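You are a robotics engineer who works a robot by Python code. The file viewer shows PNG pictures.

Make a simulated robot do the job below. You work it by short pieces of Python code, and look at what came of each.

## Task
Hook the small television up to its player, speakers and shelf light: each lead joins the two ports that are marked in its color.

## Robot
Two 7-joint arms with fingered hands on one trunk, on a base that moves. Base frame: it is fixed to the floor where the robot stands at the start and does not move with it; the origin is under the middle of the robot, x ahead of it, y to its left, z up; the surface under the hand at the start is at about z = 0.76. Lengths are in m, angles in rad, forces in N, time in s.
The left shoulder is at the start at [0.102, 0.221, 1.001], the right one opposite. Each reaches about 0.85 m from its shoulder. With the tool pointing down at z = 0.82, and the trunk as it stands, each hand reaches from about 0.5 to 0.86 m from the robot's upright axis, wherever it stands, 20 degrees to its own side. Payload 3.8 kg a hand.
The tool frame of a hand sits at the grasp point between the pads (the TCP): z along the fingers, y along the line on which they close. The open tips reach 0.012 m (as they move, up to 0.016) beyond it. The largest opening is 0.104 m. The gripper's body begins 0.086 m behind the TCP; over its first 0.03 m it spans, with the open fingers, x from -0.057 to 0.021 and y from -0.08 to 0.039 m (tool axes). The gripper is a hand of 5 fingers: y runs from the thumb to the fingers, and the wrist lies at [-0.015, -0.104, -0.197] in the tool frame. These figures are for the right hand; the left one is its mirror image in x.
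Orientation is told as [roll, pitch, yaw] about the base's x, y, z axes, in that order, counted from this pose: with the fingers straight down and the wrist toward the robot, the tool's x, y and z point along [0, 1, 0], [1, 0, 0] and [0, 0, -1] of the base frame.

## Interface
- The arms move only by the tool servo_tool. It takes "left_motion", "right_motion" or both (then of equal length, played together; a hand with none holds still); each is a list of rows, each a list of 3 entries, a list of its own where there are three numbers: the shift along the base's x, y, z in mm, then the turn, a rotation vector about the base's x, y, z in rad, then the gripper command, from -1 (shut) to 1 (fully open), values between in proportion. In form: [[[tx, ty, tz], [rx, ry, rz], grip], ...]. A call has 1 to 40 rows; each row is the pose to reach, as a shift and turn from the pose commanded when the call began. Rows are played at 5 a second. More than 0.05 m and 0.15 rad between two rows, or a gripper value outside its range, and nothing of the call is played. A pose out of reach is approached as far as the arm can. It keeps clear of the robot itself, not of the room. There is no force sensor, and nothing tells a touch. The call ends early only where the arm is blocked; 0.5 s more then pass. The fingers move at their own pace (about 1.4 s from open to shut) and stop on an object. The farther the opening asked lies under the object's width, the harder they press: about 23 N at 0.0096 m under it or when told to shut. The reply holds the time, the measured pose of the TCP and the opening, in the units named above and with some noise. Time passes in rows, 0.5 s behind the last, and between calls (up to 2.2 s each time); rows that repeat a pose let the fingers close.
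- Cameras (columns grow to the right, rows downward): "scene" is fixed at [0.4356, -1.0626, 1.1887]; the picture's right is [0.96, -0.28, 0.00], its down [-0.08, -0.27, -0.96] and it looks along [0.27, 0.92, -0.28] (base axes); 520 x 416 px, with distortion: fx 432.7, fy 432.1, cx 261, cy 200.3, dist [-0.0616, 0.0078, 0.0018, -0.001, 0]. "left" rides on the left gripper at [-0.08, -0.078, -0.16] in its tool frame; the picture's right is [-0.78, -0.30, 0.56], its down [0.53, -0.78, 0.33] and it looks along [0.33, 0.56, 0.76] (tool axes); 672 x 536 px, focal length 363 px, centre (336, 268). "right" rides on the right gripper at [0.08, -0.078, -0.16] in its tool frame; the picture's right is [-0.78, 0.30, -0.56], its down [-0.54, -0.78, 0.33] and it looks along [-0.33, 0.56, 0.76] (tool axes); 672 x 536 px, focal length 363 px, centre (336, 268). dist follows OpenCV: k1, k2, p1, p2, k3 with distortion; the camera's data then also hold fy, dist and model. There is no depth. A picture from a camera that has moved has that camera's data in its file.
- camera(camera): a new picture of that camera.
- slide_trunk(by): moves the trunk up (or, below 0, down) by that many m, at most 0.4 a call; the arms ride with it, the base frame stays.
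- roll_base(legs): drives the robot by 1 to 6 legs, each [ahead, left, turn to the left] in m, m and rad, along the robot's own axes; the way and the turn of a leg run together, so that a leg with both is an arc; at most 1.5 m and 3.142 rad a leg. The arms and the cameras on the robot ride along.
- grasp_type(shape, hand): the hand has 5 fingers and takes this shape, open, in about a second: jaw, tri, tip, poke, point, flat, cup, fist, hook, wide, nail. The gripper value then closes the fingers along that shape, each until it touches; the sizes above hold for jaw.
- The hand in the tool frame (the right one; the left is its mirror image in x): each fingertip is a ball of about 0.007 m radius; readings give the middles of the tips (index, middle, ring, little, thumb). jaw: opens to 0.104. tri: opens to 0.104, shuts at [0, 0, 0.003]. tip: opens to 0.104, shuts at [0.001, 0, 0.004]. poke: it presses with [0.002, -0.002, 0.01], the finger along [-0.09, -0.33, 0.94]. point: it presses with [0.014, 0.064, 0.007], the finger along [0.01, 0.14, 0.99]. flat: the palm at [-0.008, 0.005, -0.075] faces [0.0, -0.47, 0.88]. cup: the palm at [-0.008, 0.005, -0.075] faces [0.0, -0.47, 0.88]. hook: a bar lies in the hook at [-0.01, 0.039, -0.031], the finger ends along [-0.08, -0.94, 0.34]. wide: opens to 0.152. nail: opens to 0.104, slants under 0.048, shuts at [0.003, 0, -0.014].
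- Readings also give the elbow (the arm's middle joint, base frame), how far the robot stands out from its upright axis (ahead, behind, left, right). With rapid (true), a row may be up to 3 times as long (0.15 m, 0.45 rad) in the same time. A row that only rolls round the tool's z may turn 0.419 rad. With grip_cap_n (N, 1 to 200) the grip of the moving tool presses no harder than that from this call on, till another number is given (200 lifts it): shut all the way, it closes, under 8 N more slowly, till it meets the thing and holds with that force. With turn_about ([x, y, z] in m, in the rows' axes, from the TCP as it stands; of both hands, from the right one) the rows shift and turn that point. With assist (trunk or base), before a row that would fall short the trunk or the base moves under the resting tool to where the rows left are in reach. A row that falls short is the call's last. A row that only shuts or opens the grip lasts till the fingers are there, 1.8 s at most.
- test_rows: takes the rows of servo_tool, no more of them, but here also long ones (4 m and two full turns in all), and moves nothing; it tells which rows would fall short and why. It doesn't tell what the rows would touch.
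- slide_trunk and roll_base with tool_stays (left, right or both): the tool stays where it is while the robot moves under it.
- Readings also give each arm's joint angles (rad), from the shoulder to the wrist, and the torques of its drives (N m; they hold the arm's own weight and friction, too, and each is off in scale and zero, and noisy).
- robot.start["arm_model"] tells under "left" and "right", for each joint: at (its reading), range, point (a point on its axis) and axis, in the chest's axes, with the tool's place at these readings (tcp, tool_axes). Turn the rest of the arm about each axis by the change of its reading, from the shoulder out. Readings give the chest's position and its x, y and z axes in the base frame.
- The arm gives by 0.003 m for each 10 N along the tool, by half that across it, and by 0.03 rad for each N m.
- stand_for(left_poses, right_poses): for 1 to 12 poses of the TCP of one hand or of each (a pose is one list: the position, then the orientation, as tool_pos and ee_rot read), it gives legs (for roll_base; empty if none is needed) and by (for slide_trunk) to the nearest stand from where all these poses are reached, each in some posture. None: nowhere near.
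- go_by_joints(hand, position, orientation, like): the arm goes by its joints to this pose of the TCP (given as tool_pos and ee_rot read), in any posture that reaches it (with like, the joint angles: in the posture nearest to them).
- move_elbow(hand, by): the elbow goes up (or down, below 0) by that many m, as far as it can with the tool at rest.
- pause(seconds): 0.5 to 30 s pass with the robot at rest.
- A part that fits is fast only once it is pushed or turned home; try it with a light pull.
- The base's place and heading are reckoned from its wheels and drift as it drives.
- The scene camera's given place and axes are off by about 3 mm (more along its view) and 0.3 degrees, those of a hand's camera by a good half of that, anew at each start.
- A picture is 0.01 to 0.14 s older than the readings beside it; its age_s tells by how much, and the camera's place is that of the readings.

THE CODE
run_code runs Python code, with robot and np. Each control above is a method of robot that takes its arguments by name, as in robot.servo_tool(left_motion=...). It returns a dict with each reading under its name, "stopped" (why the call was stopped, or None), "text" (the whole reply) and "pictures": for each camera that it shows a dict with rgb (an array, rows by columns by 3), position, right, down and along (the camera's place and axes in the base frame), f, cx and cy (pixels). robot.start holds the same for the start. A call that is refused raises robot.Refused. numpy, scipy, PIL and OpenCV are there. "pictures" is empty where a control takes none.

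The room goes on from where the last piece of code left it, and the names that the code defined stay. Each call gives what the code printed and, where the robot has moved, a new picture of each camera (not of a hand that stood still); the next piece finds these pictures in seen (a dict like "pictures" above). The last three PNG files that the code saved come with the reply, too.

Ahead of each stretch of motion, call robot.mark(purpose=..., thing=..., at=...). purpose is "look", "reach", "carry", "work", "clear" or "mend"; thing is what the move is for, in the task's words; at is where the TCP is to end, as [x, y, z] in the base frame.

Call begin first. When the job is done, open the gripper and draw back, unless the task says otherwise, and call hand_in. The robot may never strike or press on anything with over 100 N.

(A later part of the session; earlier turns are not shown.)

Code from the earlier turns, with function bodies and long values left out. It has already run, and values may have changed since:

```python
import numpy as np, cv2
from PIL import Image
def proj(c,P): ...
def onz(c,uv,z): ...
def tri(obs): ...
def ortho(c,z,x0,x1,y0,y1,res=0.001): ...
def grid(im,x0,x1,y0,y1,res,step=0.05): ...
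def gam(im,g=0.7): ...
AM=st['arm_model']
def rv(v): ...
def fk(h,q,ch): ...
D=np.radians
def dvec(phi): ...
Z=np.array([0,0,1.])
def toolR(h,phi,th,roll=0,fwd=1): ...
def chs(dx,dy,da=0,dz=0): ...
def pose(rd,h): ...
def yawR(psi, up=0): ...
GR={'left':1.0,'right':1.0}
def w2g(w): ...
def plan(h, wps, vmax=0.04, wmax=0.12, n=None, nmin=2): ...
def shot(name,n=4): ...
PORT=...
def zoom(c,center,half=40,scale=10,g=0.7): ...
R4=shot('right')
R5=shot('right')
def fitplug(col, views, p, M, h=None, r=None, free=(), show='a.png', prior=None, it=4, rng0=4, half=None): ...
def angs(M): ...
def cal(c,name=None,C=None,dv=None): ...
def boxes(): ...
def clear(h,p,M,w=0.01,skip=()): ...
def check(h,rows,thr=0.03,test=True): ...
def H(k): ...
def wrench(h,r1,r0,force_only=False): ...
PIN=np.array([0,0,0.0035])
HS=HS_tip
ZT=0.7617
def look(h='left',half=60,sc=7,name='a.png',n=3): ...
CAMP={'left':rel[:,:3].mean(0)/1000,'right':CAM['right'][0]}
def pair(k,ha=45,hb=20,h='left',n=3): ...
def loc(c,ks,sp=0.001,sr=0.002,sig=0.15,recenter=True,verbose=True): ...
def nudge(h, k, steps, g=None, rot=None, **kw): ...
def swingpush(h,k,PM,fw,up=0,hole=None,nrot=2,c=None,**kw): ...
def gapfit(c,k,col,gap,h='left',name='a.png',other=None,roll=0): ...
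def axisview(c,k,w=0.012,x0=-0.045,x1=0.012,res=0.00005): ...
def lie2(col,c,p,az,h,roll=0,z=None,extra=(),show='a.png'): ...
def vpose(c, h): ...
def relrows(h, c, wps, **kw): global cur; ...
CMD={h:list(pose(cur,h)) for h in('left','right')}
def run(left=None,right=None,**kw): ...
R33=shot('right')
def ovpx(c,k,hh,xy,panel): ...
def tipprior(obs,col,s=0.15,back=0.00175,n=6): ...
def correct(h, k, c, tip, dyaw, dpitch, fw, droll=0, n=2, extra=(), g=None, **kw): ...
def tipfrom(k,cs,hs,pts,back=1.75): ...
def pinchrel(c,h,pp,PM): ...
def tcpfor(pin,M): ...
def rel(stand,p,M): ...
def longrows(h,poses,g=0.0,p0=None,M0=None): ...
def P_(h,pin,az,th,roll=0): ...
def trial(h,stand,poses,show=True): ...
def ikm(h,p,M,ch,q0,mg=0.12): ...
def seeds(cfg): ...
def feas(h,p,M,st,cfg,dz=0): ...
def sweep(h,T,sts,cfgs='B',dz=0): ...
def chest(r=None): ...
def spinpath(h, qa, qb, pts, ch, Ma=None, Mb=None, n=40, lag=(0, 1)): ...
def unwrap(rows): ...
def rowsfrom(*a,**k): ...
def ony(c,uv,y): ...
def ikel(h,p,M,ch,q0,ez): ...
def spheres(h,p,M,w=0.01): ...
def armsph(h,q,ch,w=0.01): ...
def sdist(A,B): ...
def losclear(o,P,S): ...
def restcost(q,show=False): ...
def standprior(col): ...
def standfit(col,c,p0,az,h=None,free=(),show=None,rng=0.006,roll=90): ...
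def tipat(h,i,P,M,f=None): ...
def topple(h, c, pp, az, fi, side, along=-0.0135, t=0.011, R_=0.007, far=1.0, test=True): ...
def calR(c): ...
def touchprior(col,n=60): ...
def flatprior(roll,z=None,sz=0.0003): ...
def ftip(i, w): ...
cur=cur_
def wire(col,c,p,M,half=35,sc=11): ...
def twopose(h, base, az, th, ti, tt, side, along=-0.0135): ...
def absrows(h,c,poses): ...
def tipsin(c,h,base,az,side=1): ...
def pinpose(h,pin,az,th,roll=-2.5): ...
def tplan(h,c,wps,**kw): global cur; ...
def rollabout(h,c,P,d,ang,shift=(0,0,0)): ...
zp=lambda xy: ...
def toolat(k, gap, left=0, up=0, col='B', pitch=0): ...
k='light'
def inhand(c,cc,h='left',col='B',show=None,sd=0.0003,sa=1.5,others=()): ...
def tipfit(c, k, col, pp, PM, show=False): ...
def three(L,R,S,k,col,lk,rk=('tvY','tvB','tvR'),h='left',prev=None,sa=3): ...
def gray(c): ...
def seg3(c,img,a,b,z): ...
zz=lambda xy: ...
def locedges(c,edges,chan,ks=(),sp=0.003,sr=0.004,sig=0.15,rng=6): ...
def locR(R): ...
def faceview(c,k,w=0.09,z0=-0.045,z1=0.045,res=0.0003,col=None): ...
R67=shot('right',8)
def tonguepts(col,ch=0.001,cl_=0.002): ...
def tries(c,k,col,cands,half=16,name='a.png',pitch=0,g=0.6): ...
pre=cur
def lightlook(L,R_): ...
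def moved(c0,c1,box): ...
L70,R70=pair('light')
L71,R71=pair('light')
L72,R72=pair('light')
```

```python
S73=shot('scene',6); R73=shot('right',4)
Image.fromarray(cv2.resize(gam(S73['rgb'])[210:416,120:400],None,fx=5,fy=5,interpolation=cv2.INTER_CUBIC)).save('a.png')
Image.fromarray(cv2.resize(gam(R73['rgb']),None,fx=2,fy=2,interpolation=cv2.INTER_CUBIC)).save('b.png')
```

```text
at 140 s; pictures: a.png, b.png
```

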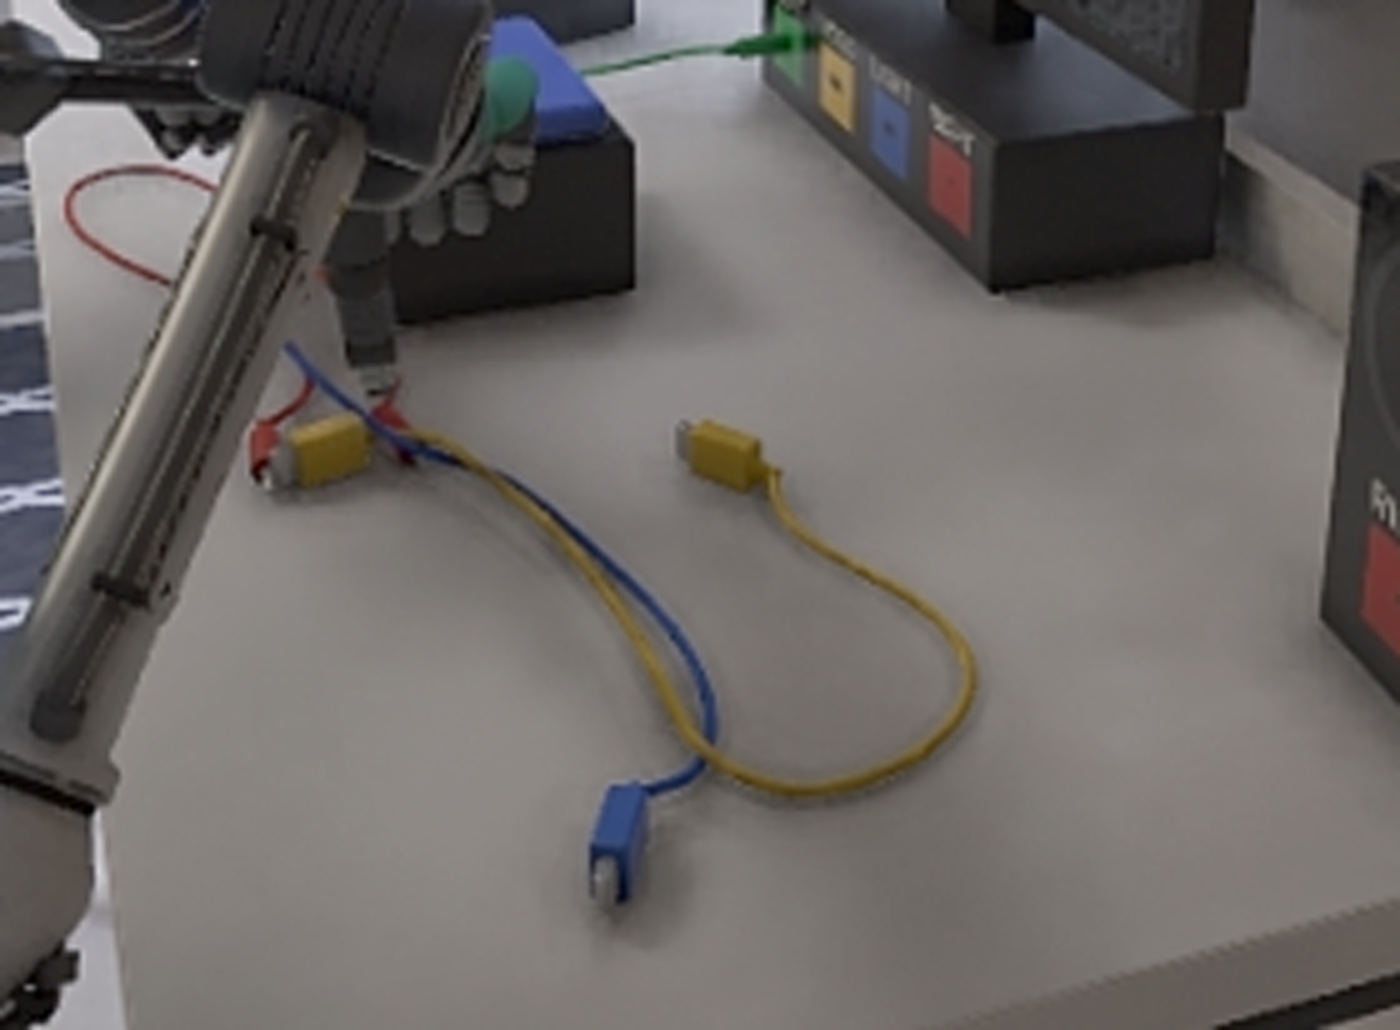

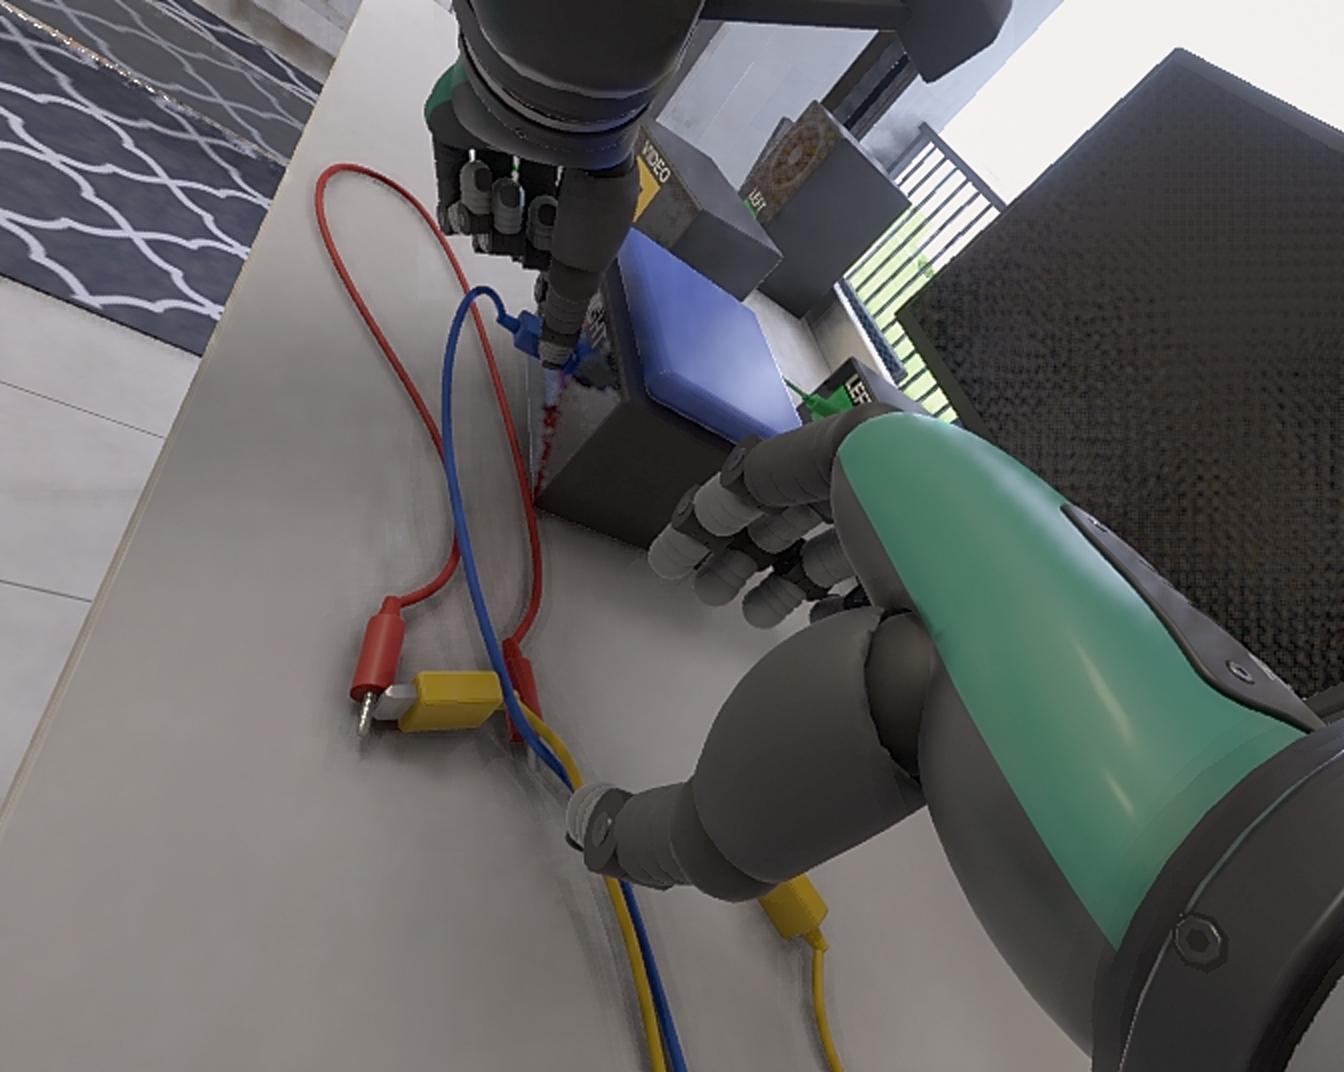

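```python
print(HS)
out=[]
for n,c in list(globals().items()):
    if isinstance(c,dict) and 'rgb' in c and 'cur' in c and c.get('name') in('right','scene') and n[0] in 'RS' and n[1:].isdigit():
        r_=c['cur']; p,M=pose(r_,'left'); v=p+M@[0,0.02,-0.04]-c['position']; dd=np.linalg.norm(v); vt=M.T@v/dd
        out.append((abs(vt[0]),n,round(dd,2),vt.round(2),r_['left_shape'],r_['left_width'],proj(cal(c),p).round()))
for o in sorted(out,key=lambda x:-x[0])[:22]: print(o[1:])
```

```text
[[ 0.     -0.0105  0.003   0.008 ]
 [ 0.     -0.016  -0.02    0.01  ]
 [ 0.     -0.02   -0.04    0.01  ]
 [ 0.     -0.024  -0.058   0.012 ]
 [ 0.005  -0.035  -0.085   0.016 ]
 [ 0.     -0.045  -0.11    0.02  ]
 [ 0.001   0.009   0.004   0.0075]
 [ 0.002   0.024  -0.008   0.008 ]
 [ 0.004   0.035  -0.028   0.009 ]
 [ 0.007   0.032  -0.05    0.009 ]
 [ 0.01    0.028  -0.075   0.012 ]
 [ 0.008   0.     -0.1     0.016 ]
 [-0.011   0.03   -0.032   0.009 ]
 [-0.028   0.028  -0.037   0.009 ]
 [-0.045   0.022  -0.048   0.009 ]
 [-0.01    0.005  -0.033   0.009 ]
 [-0.026   0.003  -0.039   0.009 ]
 [-0.04    0.     -0.047   0.009 ]
 [-0.046   0.02   -0.08    0.013 ]
 [-0.044  -0.01   -0.1     0.014 ]
 [-0.038  -0.04   -0.12    0.017 ]
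 [-0.015  -0.06   -0.14    0.038 ]
 [-0.015  -0.104  -0.197   0.058 ]
 [ 0.08   -0.078  -0.16    0.022 ]
 [ 0.045  -0.075  -0.157   0.02  ]
 [-0.041  -0.025  -0.11    0.0155]
 [-0.045   0.005  -0.09    0.0135]]
('R34', np.float64(0.45), array([ 0.99,  0.12, -0.05]), 'tip', 0.0047, array([ 80., 141.]))
('R33', np.float64(0.45), array([ 0.99,  0.12, -0.05]), 'tip', 0.0203, array([ 81., 141.]))
('R32', np.float64(0.45), array([ 0.99,  0.12, -0.05]), 'tip', 0.0051, array([ 81., 140.]))
('R35', np.float64(0.44), array([ 0.99,  0.13, -0.07]), 'tip', 0.0057, array([ 88., 131.]))
('R31', np.float64(0.44), array([ 0.98,  0.15, -0.09]), 'tip', 0.0239, array([ 89., 119.]))
('R4', np.float64(0.46), array([ 0.97,  0.23, -0.06]), 'tip', 0.0268, array([127., 158.]))
('R5', np.float64(0.46), array([ 0.97,  0.23, -0.06]), 'tip', 0.0084, array([128., 157.]))
('R49', np.float64(0.4), array([ 0.75, -0.64,  0.18]), 'tip', 0.0378, array([250., 218.]))
('R46', np.float64(0.33), array([ 0.75, -0.67, -0.05]), 'tip', 0.0377, array([312., 175.]))
('R53', np.float64(0.36), array([ 0.75, -0.62,  0.23]), 'tip', 0.0, array([263., 250.]))
('R47', np.float64(0.33), array([ 0.74, -0.67, -0.05]), 'tip', 0.0377, array([313., 172.]))
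('R50', np.float64(0.41), array([ 0.73, -0.65,  0.19]), 'tip', 0.0378, array([244., 212.]))
('R52', np.float64(0.41), array([ 0.73, -0.66,  0.19]), 'tip', 0.0367, array([244., 210.]))
('R51', np.float64(0.42), array([ 0.73, -0.66,  0.19]), 'tip', 0.0388, array([243., 211.]))
('R54', np.float64(0.39), array([ 0.7 , -0.5 ,  0.51]), 'tip', 0.0096, array([250., 238.]))
('R55', np.float64(0.4), array([ 0.67, -0.7 ,  0.25]), 'tip', 0.0211, array([248., 238.]))
('S47', np.float64(0.64), array([ 0.67, -0.74,  0.09]), 'tip', 0.0377, array([271., 272.]))
('R56', np.float64(0.4), array([ 0.67, -0.71,  0.24]), 'tip', 0.0169, array([247., 238.]))
('S57', np.float64(0.69), array([ 0.4 , -0.82,  0.42]), 'tip', 0.0177, array([196., 330.]))
('R57', np.float64(0.36), array([ 0.4 , -0.79,  0.46]), 'tip', 0.0177, array([153., 174.]))
('S59', np.float64(0.7), array([ 0.31, -0.82,  0.48]), 'tip', 0.0172, array([144., 331.]))
('R36', np.float64(0.46), array([-0.31,  0.84,  0.44]), 'tip', 0.0057, array([311., 242.]))
at 140 s; pictures: none, as the robot has not moved
```

```python
def profile(c,h='left',x=-0.003,res=0.00025,ys=(-0.09,0.07),zs=(-0.17,0.03)):
    p,M=pose(c['cur'],h); Y,Zz=np.meshgrid(np.arange(ys[0],ys[1],res),np.arange(zs[0],zs[1],res))
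    uv=proj(cal(c),p+np.stack([np.full_like(Y,x),Y,Zz],-1)@M.T).astype(np.float32)
    im=gam(cv2.remap(c['rgb'],uv[...,0],uv[...,1],cv2.INTER_CUBIC),0.6).copy()
    for y in np.arange(-0.08,0.07,0.02):
        cc=int(round((y-ys[0])/res)); im[::6,cc]=(255,255,0); cv2.putText(im,'%d'%round(y*1000),(cc+2,12),0,0.4,(255,255,0),1)
    for z in np.arange(-0.16,0.03,0.02):
        rr=int(round((z-zs[0])/res)); im[rr,::6]=(255,255,0); cv2.putText(im,'%d'%round(z*1000),(2,rr-2),0,0.4,(255,255,0),1)
    for f in np.array(c['cur'][h+'_fingertips'])[[0,4]]:
        cv2.circle(im,(int((f[1]-ys[0])/res),int((f[2]-zs[0])/res)),int(0.007/res),(255,0,0),1)
    return im
Image.fromarray(np.hstack([profile(c) for c in (R5,R4,R33)])).save('a.png')
```

```text
at 140 s; pictures: a.png
```

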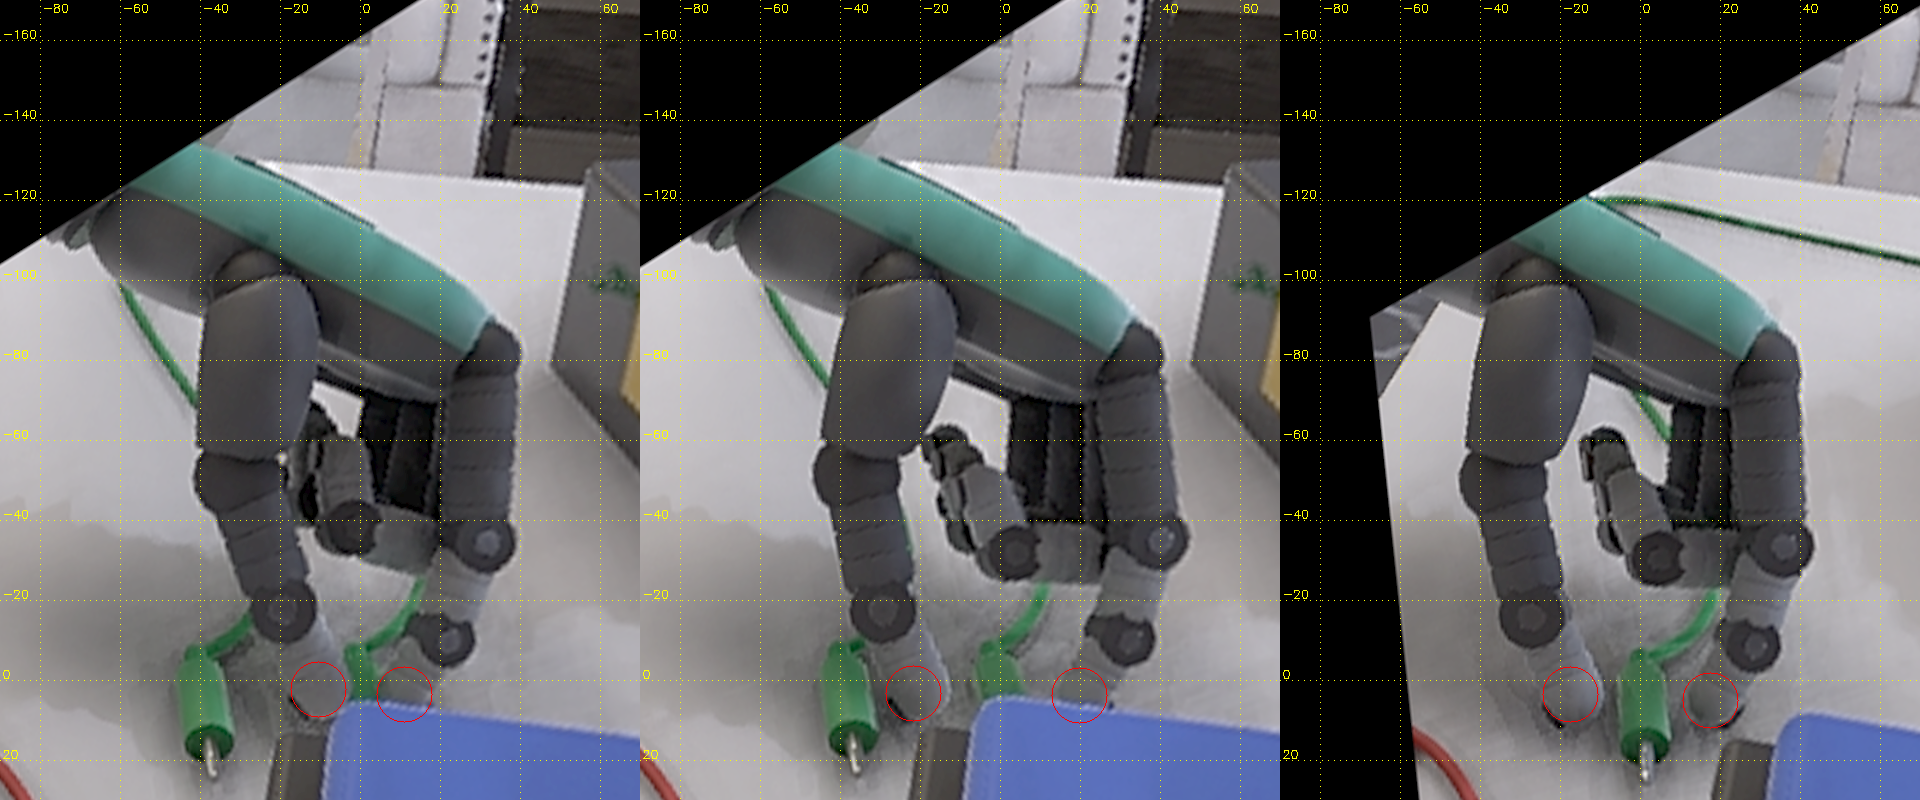

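```python
print(np.array(AM['left']['range']).round(2).tolist()); print(np.array(AM['right']['range']).round(2).tolist())
pb2,Mb2=standfit('B',cal(S73),np.array([0.572,-0.583]),-120,show='a.png',rng=0.012)
def rolled(h,k,th,tilt=10,gap=0.0,back=0.0155,fwd=1):
    az=PORT[k][1]; s=(-1 if h=='left' else 1)*fwd
    M=toolR(h,az,th,s*(90-tilt),fwd); return H(k)-dvec(az)*(gap+back)-M@PIN,M
def allik(h,p,M,ch,n=14,mg=0.1):
    rng=np.random.default_rng(1); rg=np.array(AM[h]['range']); out=[]
    for i in range(n):
        q,e=ikm(h,p,M,ch,rng.uniform(rg[:,0],rg[:,1]),mg)
        if e<0.002: out.append(q)
    return out
ch=chest(); q0=np.array(cur['left_joint angles'])
for k_ in('tvB','tvY','player'):
    p,M=rolled('left',k_,32); q,e=ikm('left',p,M,ch,q0); print(k_,round(e,4),q.round(2),fk('left',q,ch)[2][[3,5]].round(3).tolist(),{a:round(b[0],3) for a,b in clear('left',p,M).items() if b[0]<0.03})
    for q in allik('left',p,M,ch): print('   ',q.round(2),fk('left',q,ch)[2][3].round(2))
```

```text
[[-1.15, 2.97], [-0.4, 2.57], [-2.57, 2.57], [0.03, 2.51], [-2.86, 2.86], [-2.01, 2.01], [-3.0, 3.0]]
[[-1.15, 2.97], [-0.4, 2.57], [-2.57, 2.57], [0.03, 2.51], [-2.86, 2.86], [-2.01, 2.01], [-3.0, 3.0]]
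plug [ 0.566  -0.5533  0.7712] az -118.7 el -0.0 roll 90.0 n [17] med res 0.00 px sd mm [0.67 0.96 0.06] deg [0.3 2.2 0.2] {}
tvB 0.0 [ 1.79  0.89 -1.6   1.16 -1.02  0.84 -0.99] [[0.339, 0.063, 0.976], [0.659, 0.003, 0.931]] {'light': np.float64(0.019), 'tvbase': np.float64(0.007), 'table': np.float64(-0.001)}
    [ 1.43  0.82 -0.97  1.16  1.7  -1.04  2.24] [0.33 0.05 0.92]
    [ 1.45  0.83 -1.02  1.16  1.73 -1.03  2.24] [0.33 0.05 0.92]
    [ 1.74  0.89 -1.52  1.16 -1.07  0.86 -0.98] [0.34 0.06 0.97]
    [-0.88  2.42  0.67  1.16 -0.18  0.65 -1.39] [0.36 0.03 1.06]
    [-0.84  2.46  0.58  1.16 -0.04  0.65 -1.46] [0.36 0.03 1.07]
    [ 1.16  0.55 -0.31  1.16 -1.94  1.35 -0.94] [ 0.34 -0.    0.85]
    [ 2.26 -0.11  2.47  1.16  1.66  1.18 -2.08] [ 0.41 -0.16  1.08]
    [ 2.23 -0.14  2.41  1.16 -1.42 -1.21  1.07] [ 0.42 -0.17  1.07]
    [ 1.61  0.88 -1.3   1.16  1.91 -0.93  2.21] [0.34 0.06 0.95]
    [ 1.13  0.3   0.05  1.16  0.84 -1.54  2.08] [ 0.35 -0.06  0.83]
    [ 2.26 -0.11  2.47  1.16  1.66  1.18 -2.08] [ 0.41 -0.16  1.08]
    [ 2.01 -0.29  1.98  1.16 -1.04 -1.44  1.15] [ 0.42 -0.2   1.02]
tvY 0.0 [ 1.75  0.93 -1.53  1.01 -0.95  0.96 -1.18] [[0.329, 0.071, 0.97], [0.656, 0.073, 0.931]] {'tvbase': np.float64(0.007), 'table': np.float64(-0.001)}
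    [ 1.37  0.82 -0.78  1.01  1.68 -1.18  2.06] [0.33 0.05 0.91]
    [ 1.47  0.88 -1.    1.01  1.84 -1.11  2.05] [0.33 0.06 0.93]
    [ 1.68  0.93 -1.41  1.01 -1.03  0.99 -1.15] [0.33 0.07 0.96]
    [-0.91  2.37  0.64  1.01 -0.09  0.8  -1.53] [0.35 0.05 1.05]
    [-0.84  2.45  0.43  1.01  0.16  0.81 -1.65] [0.36 0.03 1.07]
    [ 1.2   0.59 -0.22  1.01 -1.92  1.42 -1.11] [0.34 0.01 0.86]
    [ 2.22  0.08  2.47  1.01  1.56  1.23 -2.08] [ 0.42 -0.11  1.07]
    [ 2.2   0.06  2.42  1.01 -1.54 -1.26  1.07] [ 0.42 -0.11  1.06]
    [ 1.57  0.91 -1.21  1.01  1.98 -1.04  2.02] [0.33 0.07 0.94]
    [ 1.22  0.25  0.35  1.01  0.63 -1.66  1.85] [ 0.37 -0.06  0.85]
    [ 2.22  0.08  2.47  1.01  1.56  1.23 -2.08] [ 0.42 -0.11  1.07]
    [ 1.97 -0.11  1.93  1.01 -1.05 -1.5   1.14] [ 0.43 -0.15  1.01]
player 0.0 [ 2.61  1.75 -2.34  1.42 -1.04  0.97 -1.14] [[0.123, 0.146, 0.963], [0.429, 0.263, 0.931]] {'player': np.float64(0.007), 'table': np.float64(-0.001)}
    [-0.3   2.38 -0.65  1.42 -2.21 -0.92  0.9 ] [0.27 0.07 1.15]
    [ 1.67  1.69 -1.57  1.42  2.34 -0.87  1.9 ] [0.13 0.15 1.  ]
    [-0.05  2.14 -0.54  1.42 -2.73 -0.76  1.18] [0.21 0.11 1.12]
    [-0.39  1.36  0.7   1.42 -1.1   1.01 -1.12] [0.12 0.14 0.95]
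    [ 0.2   1.95 -0.53  1.42 -0.06  0.72 -1.67] [0.17 0.13 1.09]
    [ 0.34  0.92  0.57  1.42 -1.72  1.45 -1.04] [0.16 0.1  0.84]
    [ 2.31  0.35  2.11  1.42  1.71  1.45 -2.38] [ 0.38 -0.02  1.09]
    [ 2.47  0.46  2.24  1.42 -1.64 -1.28  0.75] [0.36 0.   1.12]
    [ 1.38  1.7  -1.32  1.42  2.39 -0.84  1.87] [0.13 0.15 1.01]
    [ 0.62  0.66  0.72  1.42  1.04 -1.73  2.  ] [0.22 0.05 0.8 ]
    [ 2.77  0.7   2.45  1.42  1.05  0.98 -2.29] [0.29 0.06 1.15]
    [ 1.88  0.19  1.75  1.42 -0.91 -1.81  0.91] [ 0.41 -0.06  0.99]
    [-0.04  2.13 -0.54  1.42 -2.73 -0.76  1.18] [0.21 0.11 1.12]
at 140 s; pictures: a.png
```

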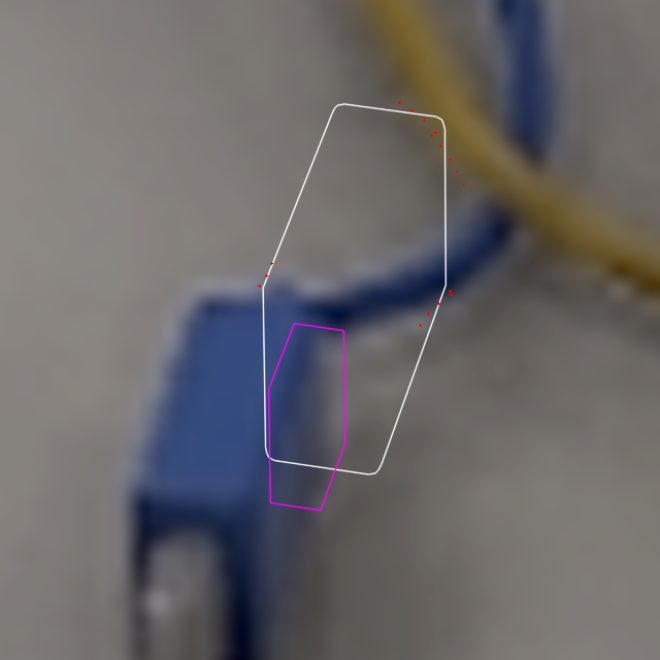

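```python
HS[7]=[0.002,0.0215,-0.010,0.0075]; HS[8]=[0.004,0.0315,-0.035,0.0075]; HS[9]=[0.007,0.030,-0.057,0.009]; HS[10]=[0.01,0.029,-0.078,0.012]
cs=cal(S73); g0=onz(cs,(120+607/5,210+878/5),ZT+0.0095); print(g0)
pb2,Mb2=standfit('B',cs,g0,-118,show='a.png',rng=0.004)
gy1=onz(cs,(120+697/5,210+446/5),ZT+0.01); py1,My1=standfit('Y',cs,gy1,125,show=None,rng=0.004)
im=grid(gam(ortho(cs,ZT+0.004,0.38,0.85,-0.67,-0.15,0.0005)),0.38,0.85,-0.67,-0.15,0.0005); Image.fromarray(im).save('b.png')
```

```text
[ 0.5486 -0.5788  0.7712]
plug [ 0.5492 -0.5765  0.7712] az -113.0 el 0.0 roll 89.9 n [47] med res 0.00 px sd mm [0.39 0.6  0.06] deg [0.3 1.2 0.2] {}
plug [ 0.6403 -0.3512  0.7719] az 115.7 el -0.0 roll 90.0 n [54] med res 0.00 px sd mm [0.43 0.82 0.06] deg [0.3 2.1 0.2] {}
at 140 s; pictures: a.png, b.png
```

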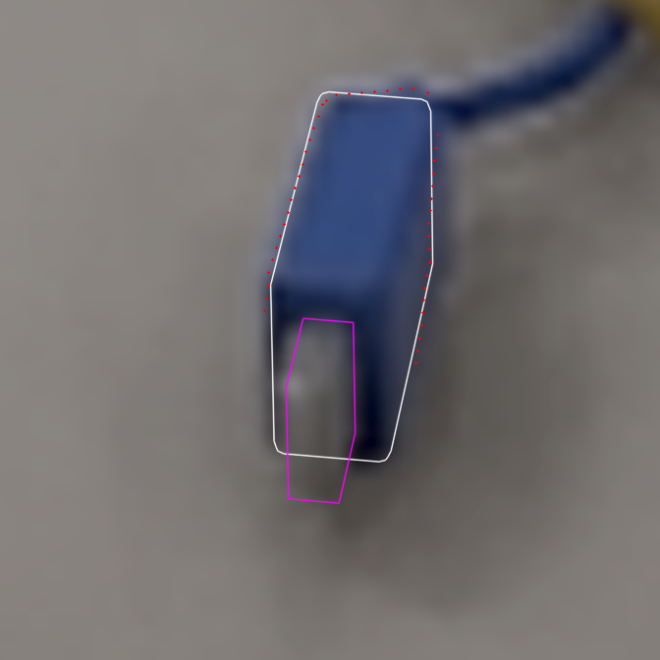

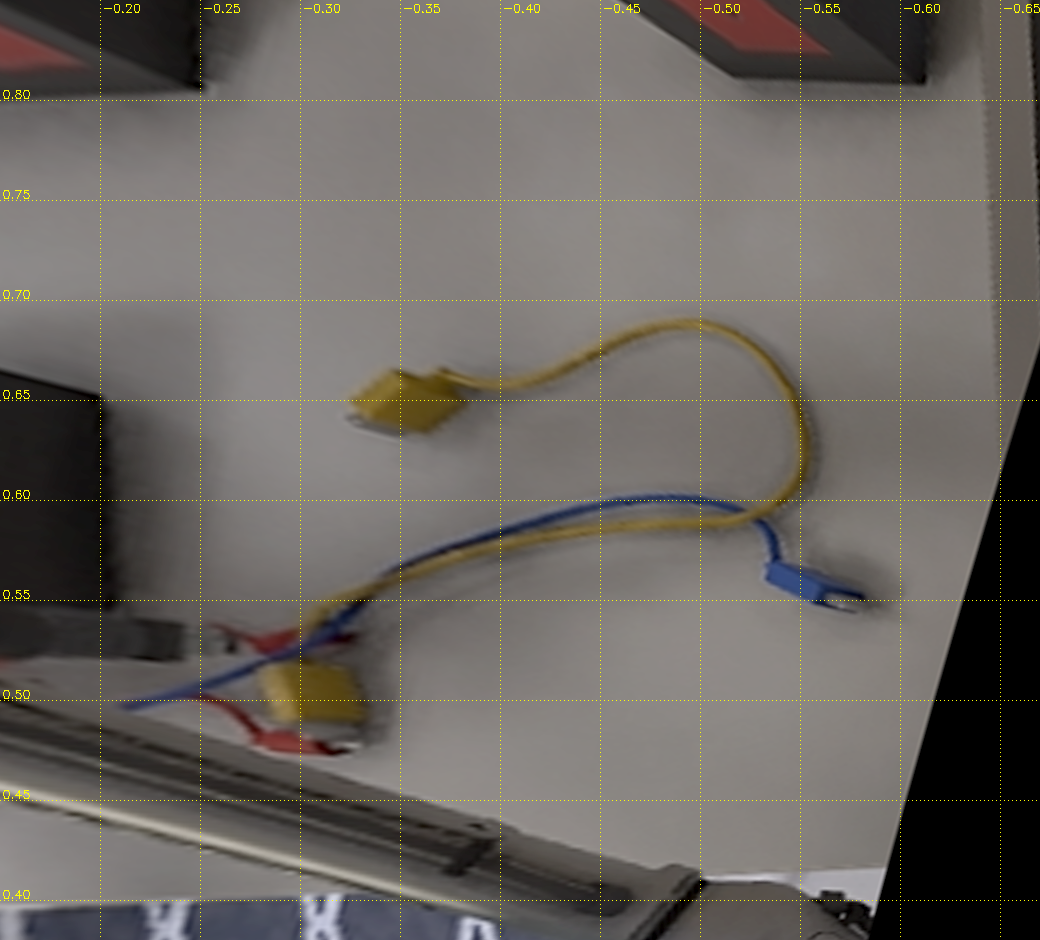

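```python
azb=-113; pinb=pb2-dvec(azb)*0.0155+Z*0.0005
for th in (25,32,38):
    p,M=pinpose('left',pinb,azb,th,10); q,e=ikm('left',p,M,ch,np.array([2.0,0.1,-1.6,1.0,-1.6,1.6,-2])); print(th,round(e,4),q.round(2),fk('left',q,ch)[2][[3,5]].round(3).tolist(),{a:(round(b[0],3),b[1]) for a,b in clear('left',p,M).items() if b[0]<0.03})
qr=np.array(cur['right_joint angles'])
p,M=pinpose('left',pinb,azb,32,10); qp,e=ikm('left',p,M,ch,np.array([2.0,0.1,-1.6,1.0,-1.6,1.6,-2])); SL=armsph('left',qp,ch,0.03)[0]
for pr in [(0.598,-0.678,0.909),(0.58,-0.72,0.92),(0.55,-0.74,0.92),(0.62,-0.74,0.92)]:
    q,e=ikm('right',np.array(pr),yawR(75,20),ch,qr); SR,_,_,J_=armsph('right',q,ch,0.06); print(pr,round(e,4),q.round(2),'elbow',J_[3].round(2),'dist',round(sdist(SL,SR),3))
# right hand for yellow
for k_ in('tvY','player'):
    for st in [(0.0265,-0.364,0),(0.05,-0.2,0),(0.05,-0.1,0),(0.05,0,0),(0.03,-0.364,25)]:
        p,M=rolled('right',k_,35); c_=chs(st[0],st[1],D(st[2])); qs=allik('right',p,M,c_,6); print(k_,st,[q.round(2).tolist() for q in qs[:3]])
```

```text
25 0.0 [ 1.71  0.27 -1.59  1.76 -2.46  0.86 -1.66] [[0.417, -0.095, 0.944], [0.471, -0.419, 0.927]] {'table': (np.float64(0.0), 0)}
32 0.0 [ 1.62  0.33 -1.53  1.76 -2.45  0.76 -1.7 ] [[0.408, -0.08, 0.921], [0.481, -0.401, 0.913]] {'table': (np.float64(0.0), 0)}
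38 0.0 [ 1.69  0.36 -1.64  1.76 -2.45  0.58 -1.57] [[0.41, -0.07, 0.939], [0.49, -0.387, 0.9]] {'table': (np.float64(0.0), 0)}
(0.598, -0.678, 0.909) 0.0 [ 1.12  0.78 -0.02  1.42  1.73 -1.81 -0.93] elbow [ 0.3  -0.79  0.87] dist 0.11
(0.58, -0.72, 0.92) 0.0 [ 1.12  0.87 -0.    1.37  1.8  -1.86 -0.98] elbow [ 0.29 -0.81  0.89] dist 0.15
(0.55, -0.74, 0.92) 0.0 [ 1.    1.13 -0.1   1.43  2.07 -1.72 -1.05] elbow [ 0.23 -0.85  0.92] dist 0.17
(0.62, -0.74, 0.92) 0.0 [ 1.35  0.83 -0.16  1.08  1.73 -1.89 -1.12] elbow [ 0.32 -0.8   0.92] dist 0.173
tvY (0.0265, -0.364, 0) []
tvY (0.05, -0.2, 0) [[1.42, 0.09, -0.98, 1.11, 0.98, -1.0, 2.87], [2.1, 0.09, -2.15, 1.11, 2.1, -0.4, 2.9], [1.75, 0.19, -1.54, 1.11, -1.72, 0.72, -0.13]]
tvY (0.05, -0.1, 0) [[1.39, 0.37, -0.99, 1.32, 1.15, -1.0, 2.8], [1.7, 0.47, -1.48, 1.32, 1.48, -0.74, 2.89], [1.77, 0.48, -1.58, 1.31, -1.59, 0.69, -0.25]]
tvY (0.05, 0, 0) [[1.38, 0.61, -0.98, 1.39, 1.36, -0.99, 2.64], [1.51, 0.67, -1.19, 1.39, 1.49, -0.89, 2.66], [1.67, 0.7, -1.43, 1.39, -1.5, 0.77, -0.48]]
tvY (0.03, -0.364, 25) [[1.63, 0.42, -1.33, 1.16, -2.07, 0.83, 0.18], [1.76, 0.43, -1.55, 1.16, -1.94, 0.73, 0.24], [1.53, 0.38, -1.14, 1.16, -2.18, 0.9, 0.11]]
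player (0.0265, -0.364, 0) []
player (0.05, -0.2, 0) []
player (0.05, -0.1, 0) [[1.26, -0.06, -1.06, 1.42, 0.9, -1.13, 2.88], [1.29, -0.05, -1.09, 1.42, 0.93, -1.11, 2.9], [1.85, 0.05, -1.72, 1.42, -1.7, 0.63, 0.01]]
player (0.05, 0, 0) [[1.3, 0.3, -1.12, 1.71, 1.09, -1.08, 2.9], [1.3, 0.3, -1.12, 1.71, 1.09, -1.08, 2.9], [1.58, 0.38, -1.42, 1.71, -1.87, 0.85, -0.13]]
player (0.03, -0.364, 25) []
at 140 s; pictures: none, as the robot has not moved
```

```python
def both_dist(rl,rr,n0=None):
    # least distance between the arms' sphere models along two row lists
    ch=chest(); out=[]; ql=np.array(cur['left_joint angles']); qr=np.array(cur['right_joint angles']); pl,Ml=pose(cur,'left'); pr,Mr=pose(cur,'right')
    for a,b in zip(rl,rr):
        ql,_=ikm('left',pl+np.array(a[0])/1000,rv(a[1])@Ml,ch,ql,0.03); qr,_=ikm('right',pr+np.array(b[0])/1000,rv(b[1])@Mr,ch,qr,0.03)
        out.append(sdist(armsph('left',ql,ch,0.03)[0],armsph('right',qr,ch,0.06)[0]))
    print('arm distance',np.round(out,2)); print('end q',ql.round(2),qr.round(2))
def hold(rows,n): return rows+[rows[-1]]*(n-len(rows))
p0,M0=pose(cur,'left'); pk,Mk=pinpose('left',pinb,azb,32,10); ph_=pk-Mk[:,2]*0.045
g3=w2g(0.03)
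Mm=rv(Z*D(-50))@M0
wp=[(p0-M0[:,2]*0.035+[-0.004,0,0],M0,g3),(np.array([0.50,-0.30,0.885]),Mm,g3),(ph_,Mk,g3)]
rl=[[[0.5,1.5,0],[0,0,0],w2g(0.021)],[[0.5,1.5,0],[0,0,0],g3]]
keep=GR['left']; GR['left']=g3; rl+=unwrap(plan('left',wp,vmax=0.035,wmax=0.125)); GR['left']=keep
rr=plan('right',[(np.array([0.598,-0.678,0.909]),yawR(75,20),GR['right'])],vmax=0.035); rr=hold(rr,len(rl))
check('left',rl); check('right',rr); both_dist(rl,rr)
```

```text
22 rows; clearance {'light': (0.0026, 'part', 0, 'row', 1)}
['left hand would fall short: row 20, 21, 22 (row 20: the arm would meet the other arm; short by 0.014 m and 0.052 rad; the last pose is in reach with the trunk moved by 0.1 m; with assist the robot looks for a place from which the rows are in reach)']
22 rows; clearance {}
['every row is in reach']
arm distance [0.09 0.11 0.14 0.18 0.22 0.26 0.27 0.28 0.29 0.3  0.3  0.29 0.29 0.28 0.26 0.23 0.21 0.18 0.16 0.14 0.12 0.12]
end q [ 2.02  0.38 -1.83  1.84 -2.33  0.58 -1.44] [ 1.12  0.76 -0.    1.42  1.71 -1.83 -0.93]
at 140 s; pictures: scene
```

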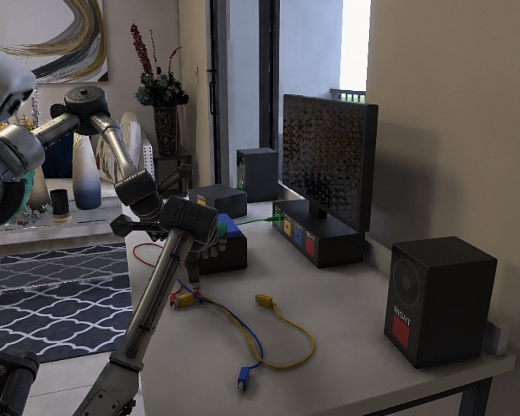

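```python
t=robot.test_rows(left_motion=rl,right_motion=rr)['text'].split('\n')[:-1]; print(t)
if not any('short' in x for x in t):
    robot.mark(purpose='reach',thing='the other plug of the blue lead',at=[float(a) for a in ph_])
    r=run(left=rl,right=rr)
    for h_ in('left','right'): CMD[h_]=list(pose(cur,h_))
    L74=look('left',70,6); R74=shot('right'); S74=shot('scene')
```

```text
['every row is in reach', 'left fingertips at the last pose, as now bent (base frame): [[0.566, -0.544, 0.812], [0.561, -0.497, 0.856], [0.567, -0.481, 0.853], [0.572, -0.469, 0.851], [0.545, -0.536, 0.809]]']
t 145.1 stopped None
left [ 0.5544 -0.5362  0.8139] [-0.552 -0.179 -0.405] w 0.0315 q [ 2.23  0.3  -2.04  1.85 -2.42  0.46 -1.14] tau [14.14  1.61  8.2  -2.   -0.57 -0.01  0.07]
right [ 0.5997 -0.6786  0.91  ] [ 0.    -0.347  1.309] w 0.0602 q [ 1.13  0.81 -0.06  1.41  1.76 -1.79 -0.94] tau [12.3   6.34  6.44  4.52  0.97  0.62 -0.07]
["left joints allow a turn about the tool's z of: [2.618, -6.283]", "right joints allow a turn about the tool's z of: [4.189, -0.698]"]
 meas-cmd [-3.4  2.7  2.1  0.3  0.4  3.3]
 meas-cmd [ 1.4  1.1 -0.2 -2.   0.5  0. ]
at 145 s; pictures: scene, right, left, a.png
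```

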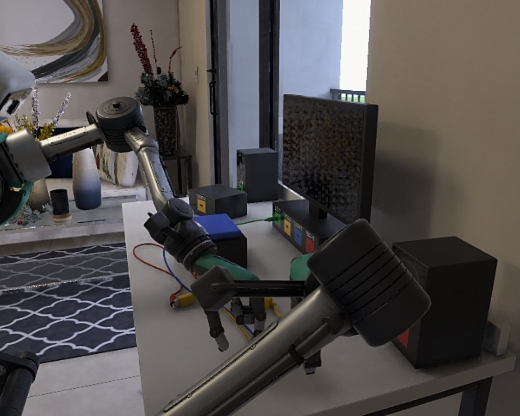

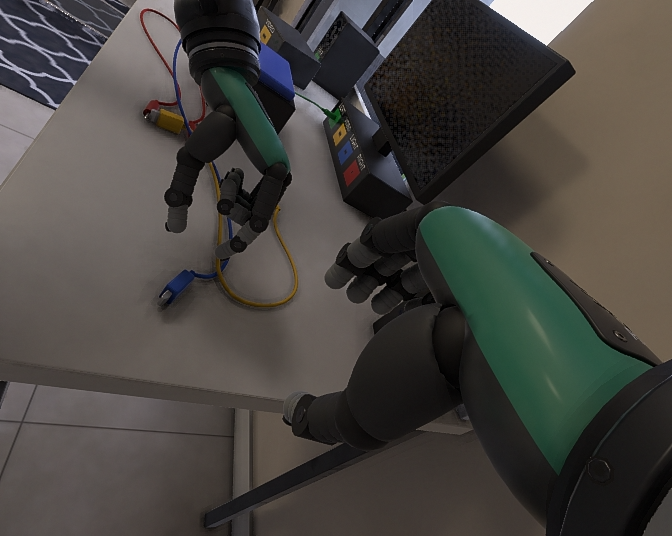

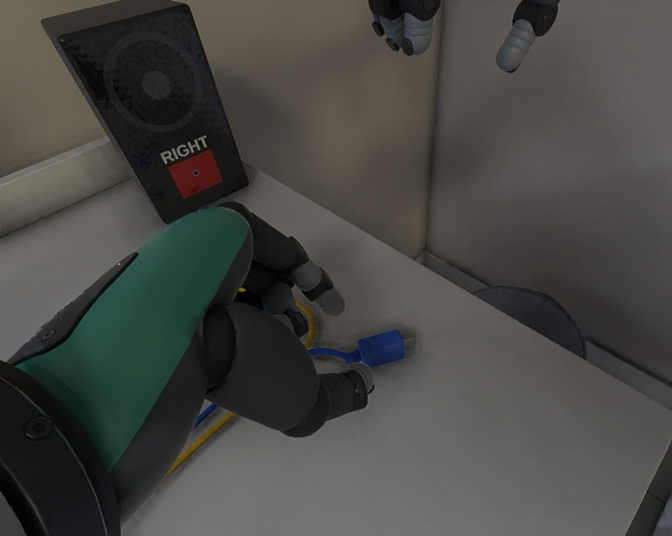

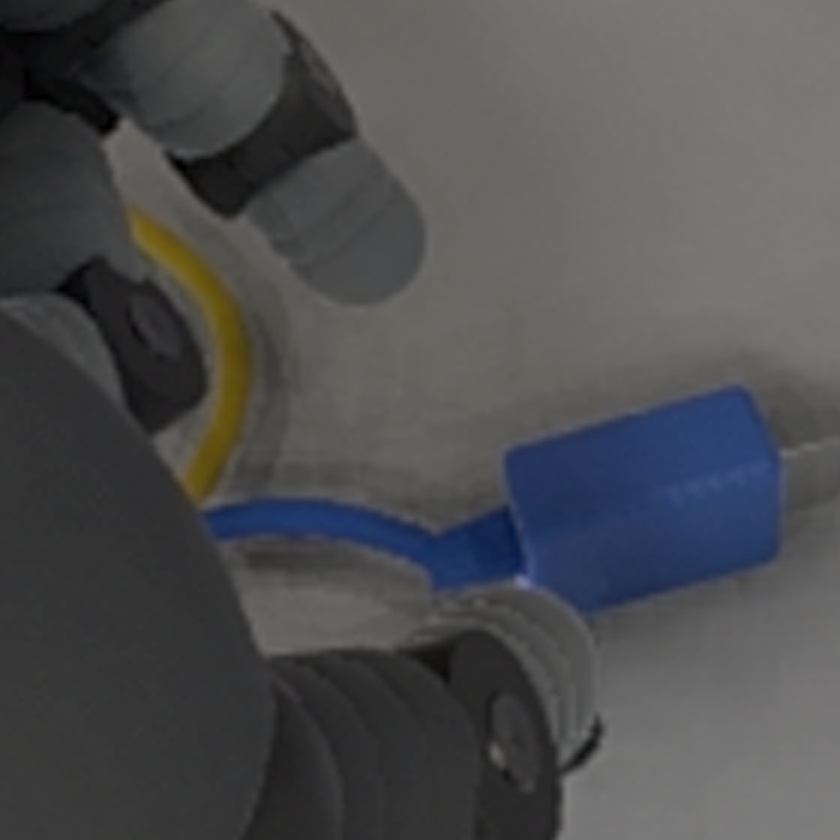

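```python
pb,Mb=standfit('B',cal(L74),pb2,-113,h='left',show=None,rng=0.008)
pb_,Mb_=fitplug('B',[cal(L74)],pb,Mb,'left',cur,prior=lambda p,M:np.r_[[(p[2]-ZT-0.0095)/0.0003]*60,[M[2,0]/0.03]*20],show='a.png')
pr_,Mr_=standfit('B',calR(R74),pb,angs(Mb)[0],show='b.png',rng=0.008)
X,res=tri([(cal(L74),proj(cal(L74),pb-0.0136*Mb[:,0])),(calR(R74),proj(calR(R74),pr_-0.0136*Mr_[:,0]))]); print(X,res)
```

```text
plug [ 0.547  -0.5743  0.7712] az -116.3 el -0.0 roll 89.7 n [138] med res 0.07 px sd mm [0.08 0.07 0.06] deg [0.2 0.4 0.2] {}
plug [ 0.5471 -0.5743  0.7712] az -115.9 el -0.2 roll 88.8 n [138] med res 0.03 px sd mm [0.08 0.08 0.06] deg [0.4 0.4 0.4] {}
plug [ 0.5503 -0.5718  0.7712] az -115.8 el 0.0 roll 89.9 n [96] med res 0.02 px sd mm [0.15 0.23 0.06] deg [0.3 0.4 0.2] {}
[ 0.5542 -0.5615  0.7727] [array([-2. , -1.8]), array([-2.1,  0. ])]
at 145 s; pictures: a.png, b.png
```

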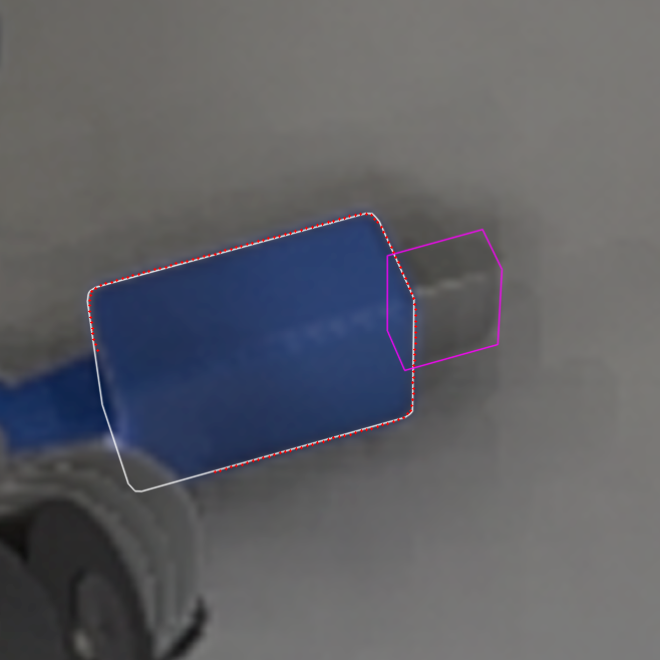

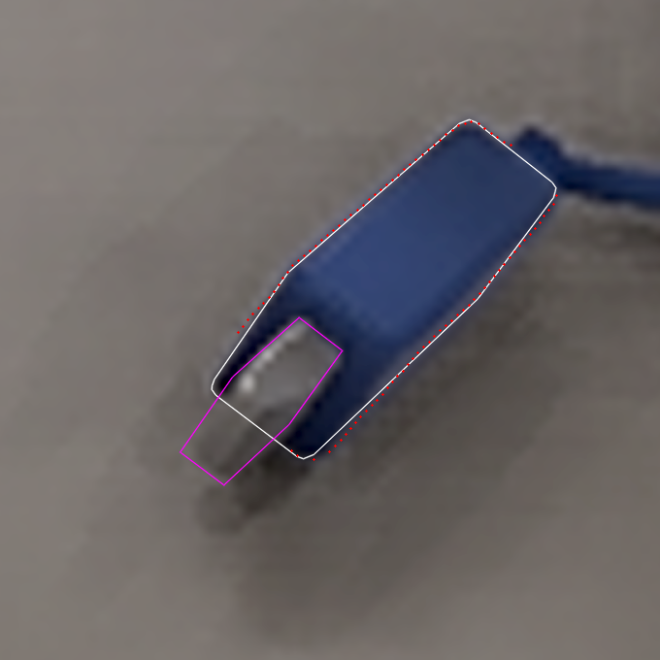

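```python
for th in (24,27,30,33):
    for gap in (0.0,0.014,0.02):
        p,M=rolled('left','tvB',th,10,gap,0.0145); cpos=p+M@CAMP['left']; v=H('tvB')-cpos
        print(th,gap,{a:(round(float(b[0]),4),b[1]) for a,b in clear('left',p,M).items() if b[0]<0.035},'graze %.1f'%np.degrees(np.arcsin(v@dvec(2.63)/np.linalg.norm(v))))
print(boxes()['light'])
# green cord near the TV and the light's rear edge, from the present right picture
cr=loc(R74,['tvG','tvY','tvB','tvR'],sp=0.003,sr=0.004)
a,T=zoom(cr,proj(cr,np.array([0.72,-0.08,0.8])),90,5)
c_,phi,hs=boxes()['light']
for sx in(-1,1):
    for sy in(-1,1):
        for sz in(-1,1): cv2.circle(a,tuple(int(x) for x in T(proj(cr,c_+rv(Z*D(phi))@(hs*[sx,sy,sz])))),3,(255,255,0),-1)
Image.fromarray(a).save('a.png')
```

```text
24 0.0 {'tvbase': (0.0059, 6), 'screen': (0.0309, 23), 'table': (0.0044, 12)} graze 2.3
24 0.014 {'light': (0.0227, 20), 'tvbase': (0.0199, 6), 'table': (0.0044, 12)} graze 6.3
24 0.02 {'light': (0.0168, 20), 'tvbase': (0.0259, 6), 'table': (0.0044, 12)} graze 8.1
27 0.0 {'light': (0.0307, 21), 'tvbase': (0.0059, 6), 'table': (0.0042, 12)} graze 5.1
27 0.014 {'light': (0.0177, 20), 'tvbase': (0.0199, 6), 'table': (0.0042, 12)} graze 9.1
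27 0.02 {'light': (0.0117, 20), 'tvbase': (0.0259, 6), 'table': (0.0042, 12)} graze 10.7
30 0.0 {'light': (0.0239, 21), 'tvbase': (0.0059, 6), 'table': (0.004, 12)} graze 7.8
30 0.014 {'light': (0.0122, 21), 'tvbase': (0.0199, 6), 'table': (0.004, 12)} graze 11.7
30 0.02 {'light': (0.0069, 20), 'tvbase': (0.0259, 6), 'table': (0.004, 12)} graze 13.4
33 0.0 {'light': (0.0174, 21), 'tvbase': (0.0059, 6), 'table': (0.0037, 12)} graze 10.5
33 0.014 {'light': (0.0059, 21), 'tvbase': (0.0199, 6), 'table': (0.0037, 12)} graze 14.4
33 0.02 {'light': (0.0015, 21), 'tvbase': (0.0259, 6), 'table': (0.0037, 12)} graze 16.0
(array([ 0.589 , -0.1267,  0.8069]), 2.7, array([0.058 , 0.075 , 0.0451]))
right dv [-1.  -0.7 -0.1  2.   0.2 -1.7] res [ 0.23  0.    0.19  0.01 -0.17  0.05 -0.11  0.23  0.01 -0.02  0.14 -0.06 -0.16 -0.1  -0.07 -0.08  0.23 -0.02  0.08 -0.06  0.02 -0.03 -0.13 -0.04
 -0.07 -0.06 -0.04 -0.08 -0.11 -0.06 -0.11 -0.1 ] e [np.float64(0.06), np.float64(0.04), np.float64(0.06), np.float64(0.03)]
at 145 s; pictures: a.png
```

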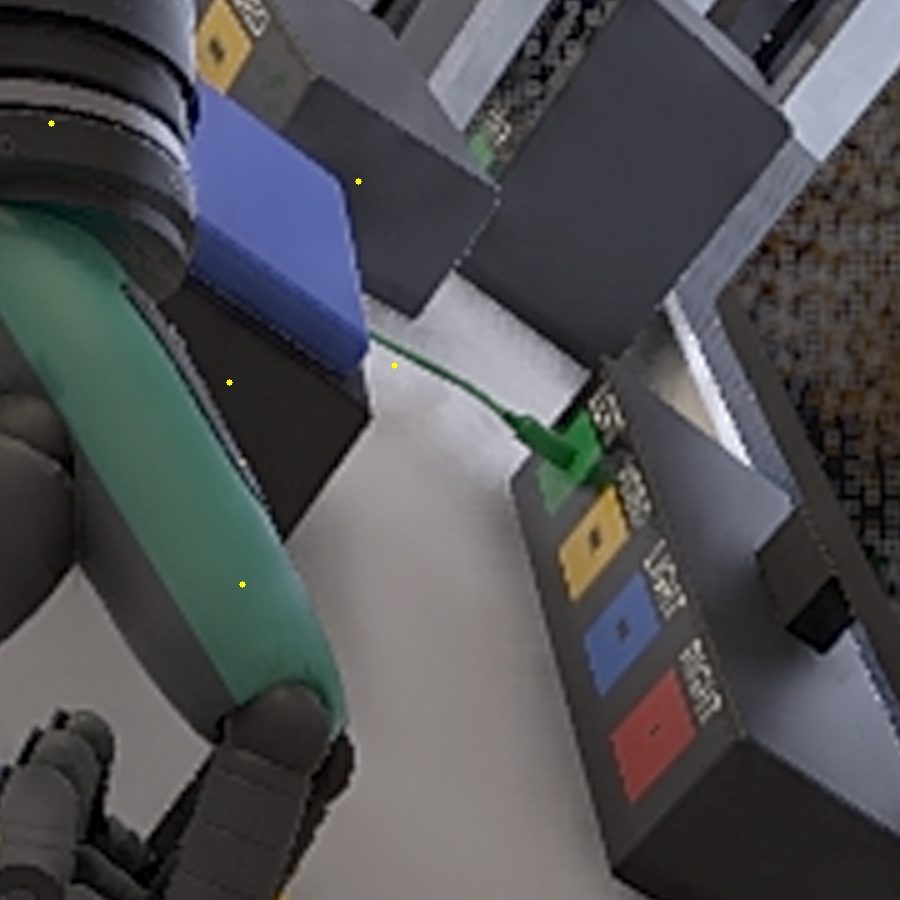

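```python
azb=-116; pinb=pb-dvec(azb)*0.0145+Z*0.0015
pk,Mk=pinpose('left',pinb,azb,29,10)
rows=tplan('left',L74,[(pk+Z*0.016-dvec(azb)*0.003,Mk,w2g(0.026)),(pk,Mk,w2g(0.022))],vmax=0.016)
check('left',rows,test=False)
robot.mark(purpose='reach',thing='the other plug of the blue lead',at=[float(a) for a in pk])
r=run(left=rows)
L75=look('left',60,7); R75=shot('right')
p_,M_=fitplug('B',[cal(L75)],pb,Mb,'left',cur,prior=flatprior(89.5,ZT+0.0095),show=None); pinchrel(L75,'left',p_,M_)
a,T=zoom(calR(R75),proj(calR(R75),pinb),35,11); Image.fromarray(a).save('b.png')
```

```text
5 rows; clearance {'table': (0.0021, 'part', 0, 'row', 4)}
t 146.6 stopped None
left [ 0.5563 -0.5604  0.7763] [-0.51  -0.168 -0.454] w 0.0229 q [ 2.11  0.22 -2.01  1.74 -2.41  0.48 -1.26] tau [13.85  1.03  7.79 -2.22 -0.47 -0.34  0.02]
["left joints allow a turn about the tool's z of: [2.269, -2.269]"]
 meas-cmd [ 3.2 -0.6 -1.1 -1.5  7.2  0.2]
plug [ 0.5471 -0.5754  0.7712] az -116.2 el -0.0 roll 89.4 n [134] med res 0.03 px sd mm [0.08 0.06 0.06] deg [0.2 0.3 0.2] {}
pinch in the plug frame [-15.7   1.8  -1.8] tips [[-15.7, 3.9, -18.7], [-15.3, -1.1, 16.8]]
at 147 s; pictures: scene, left, a.png, b.png
```

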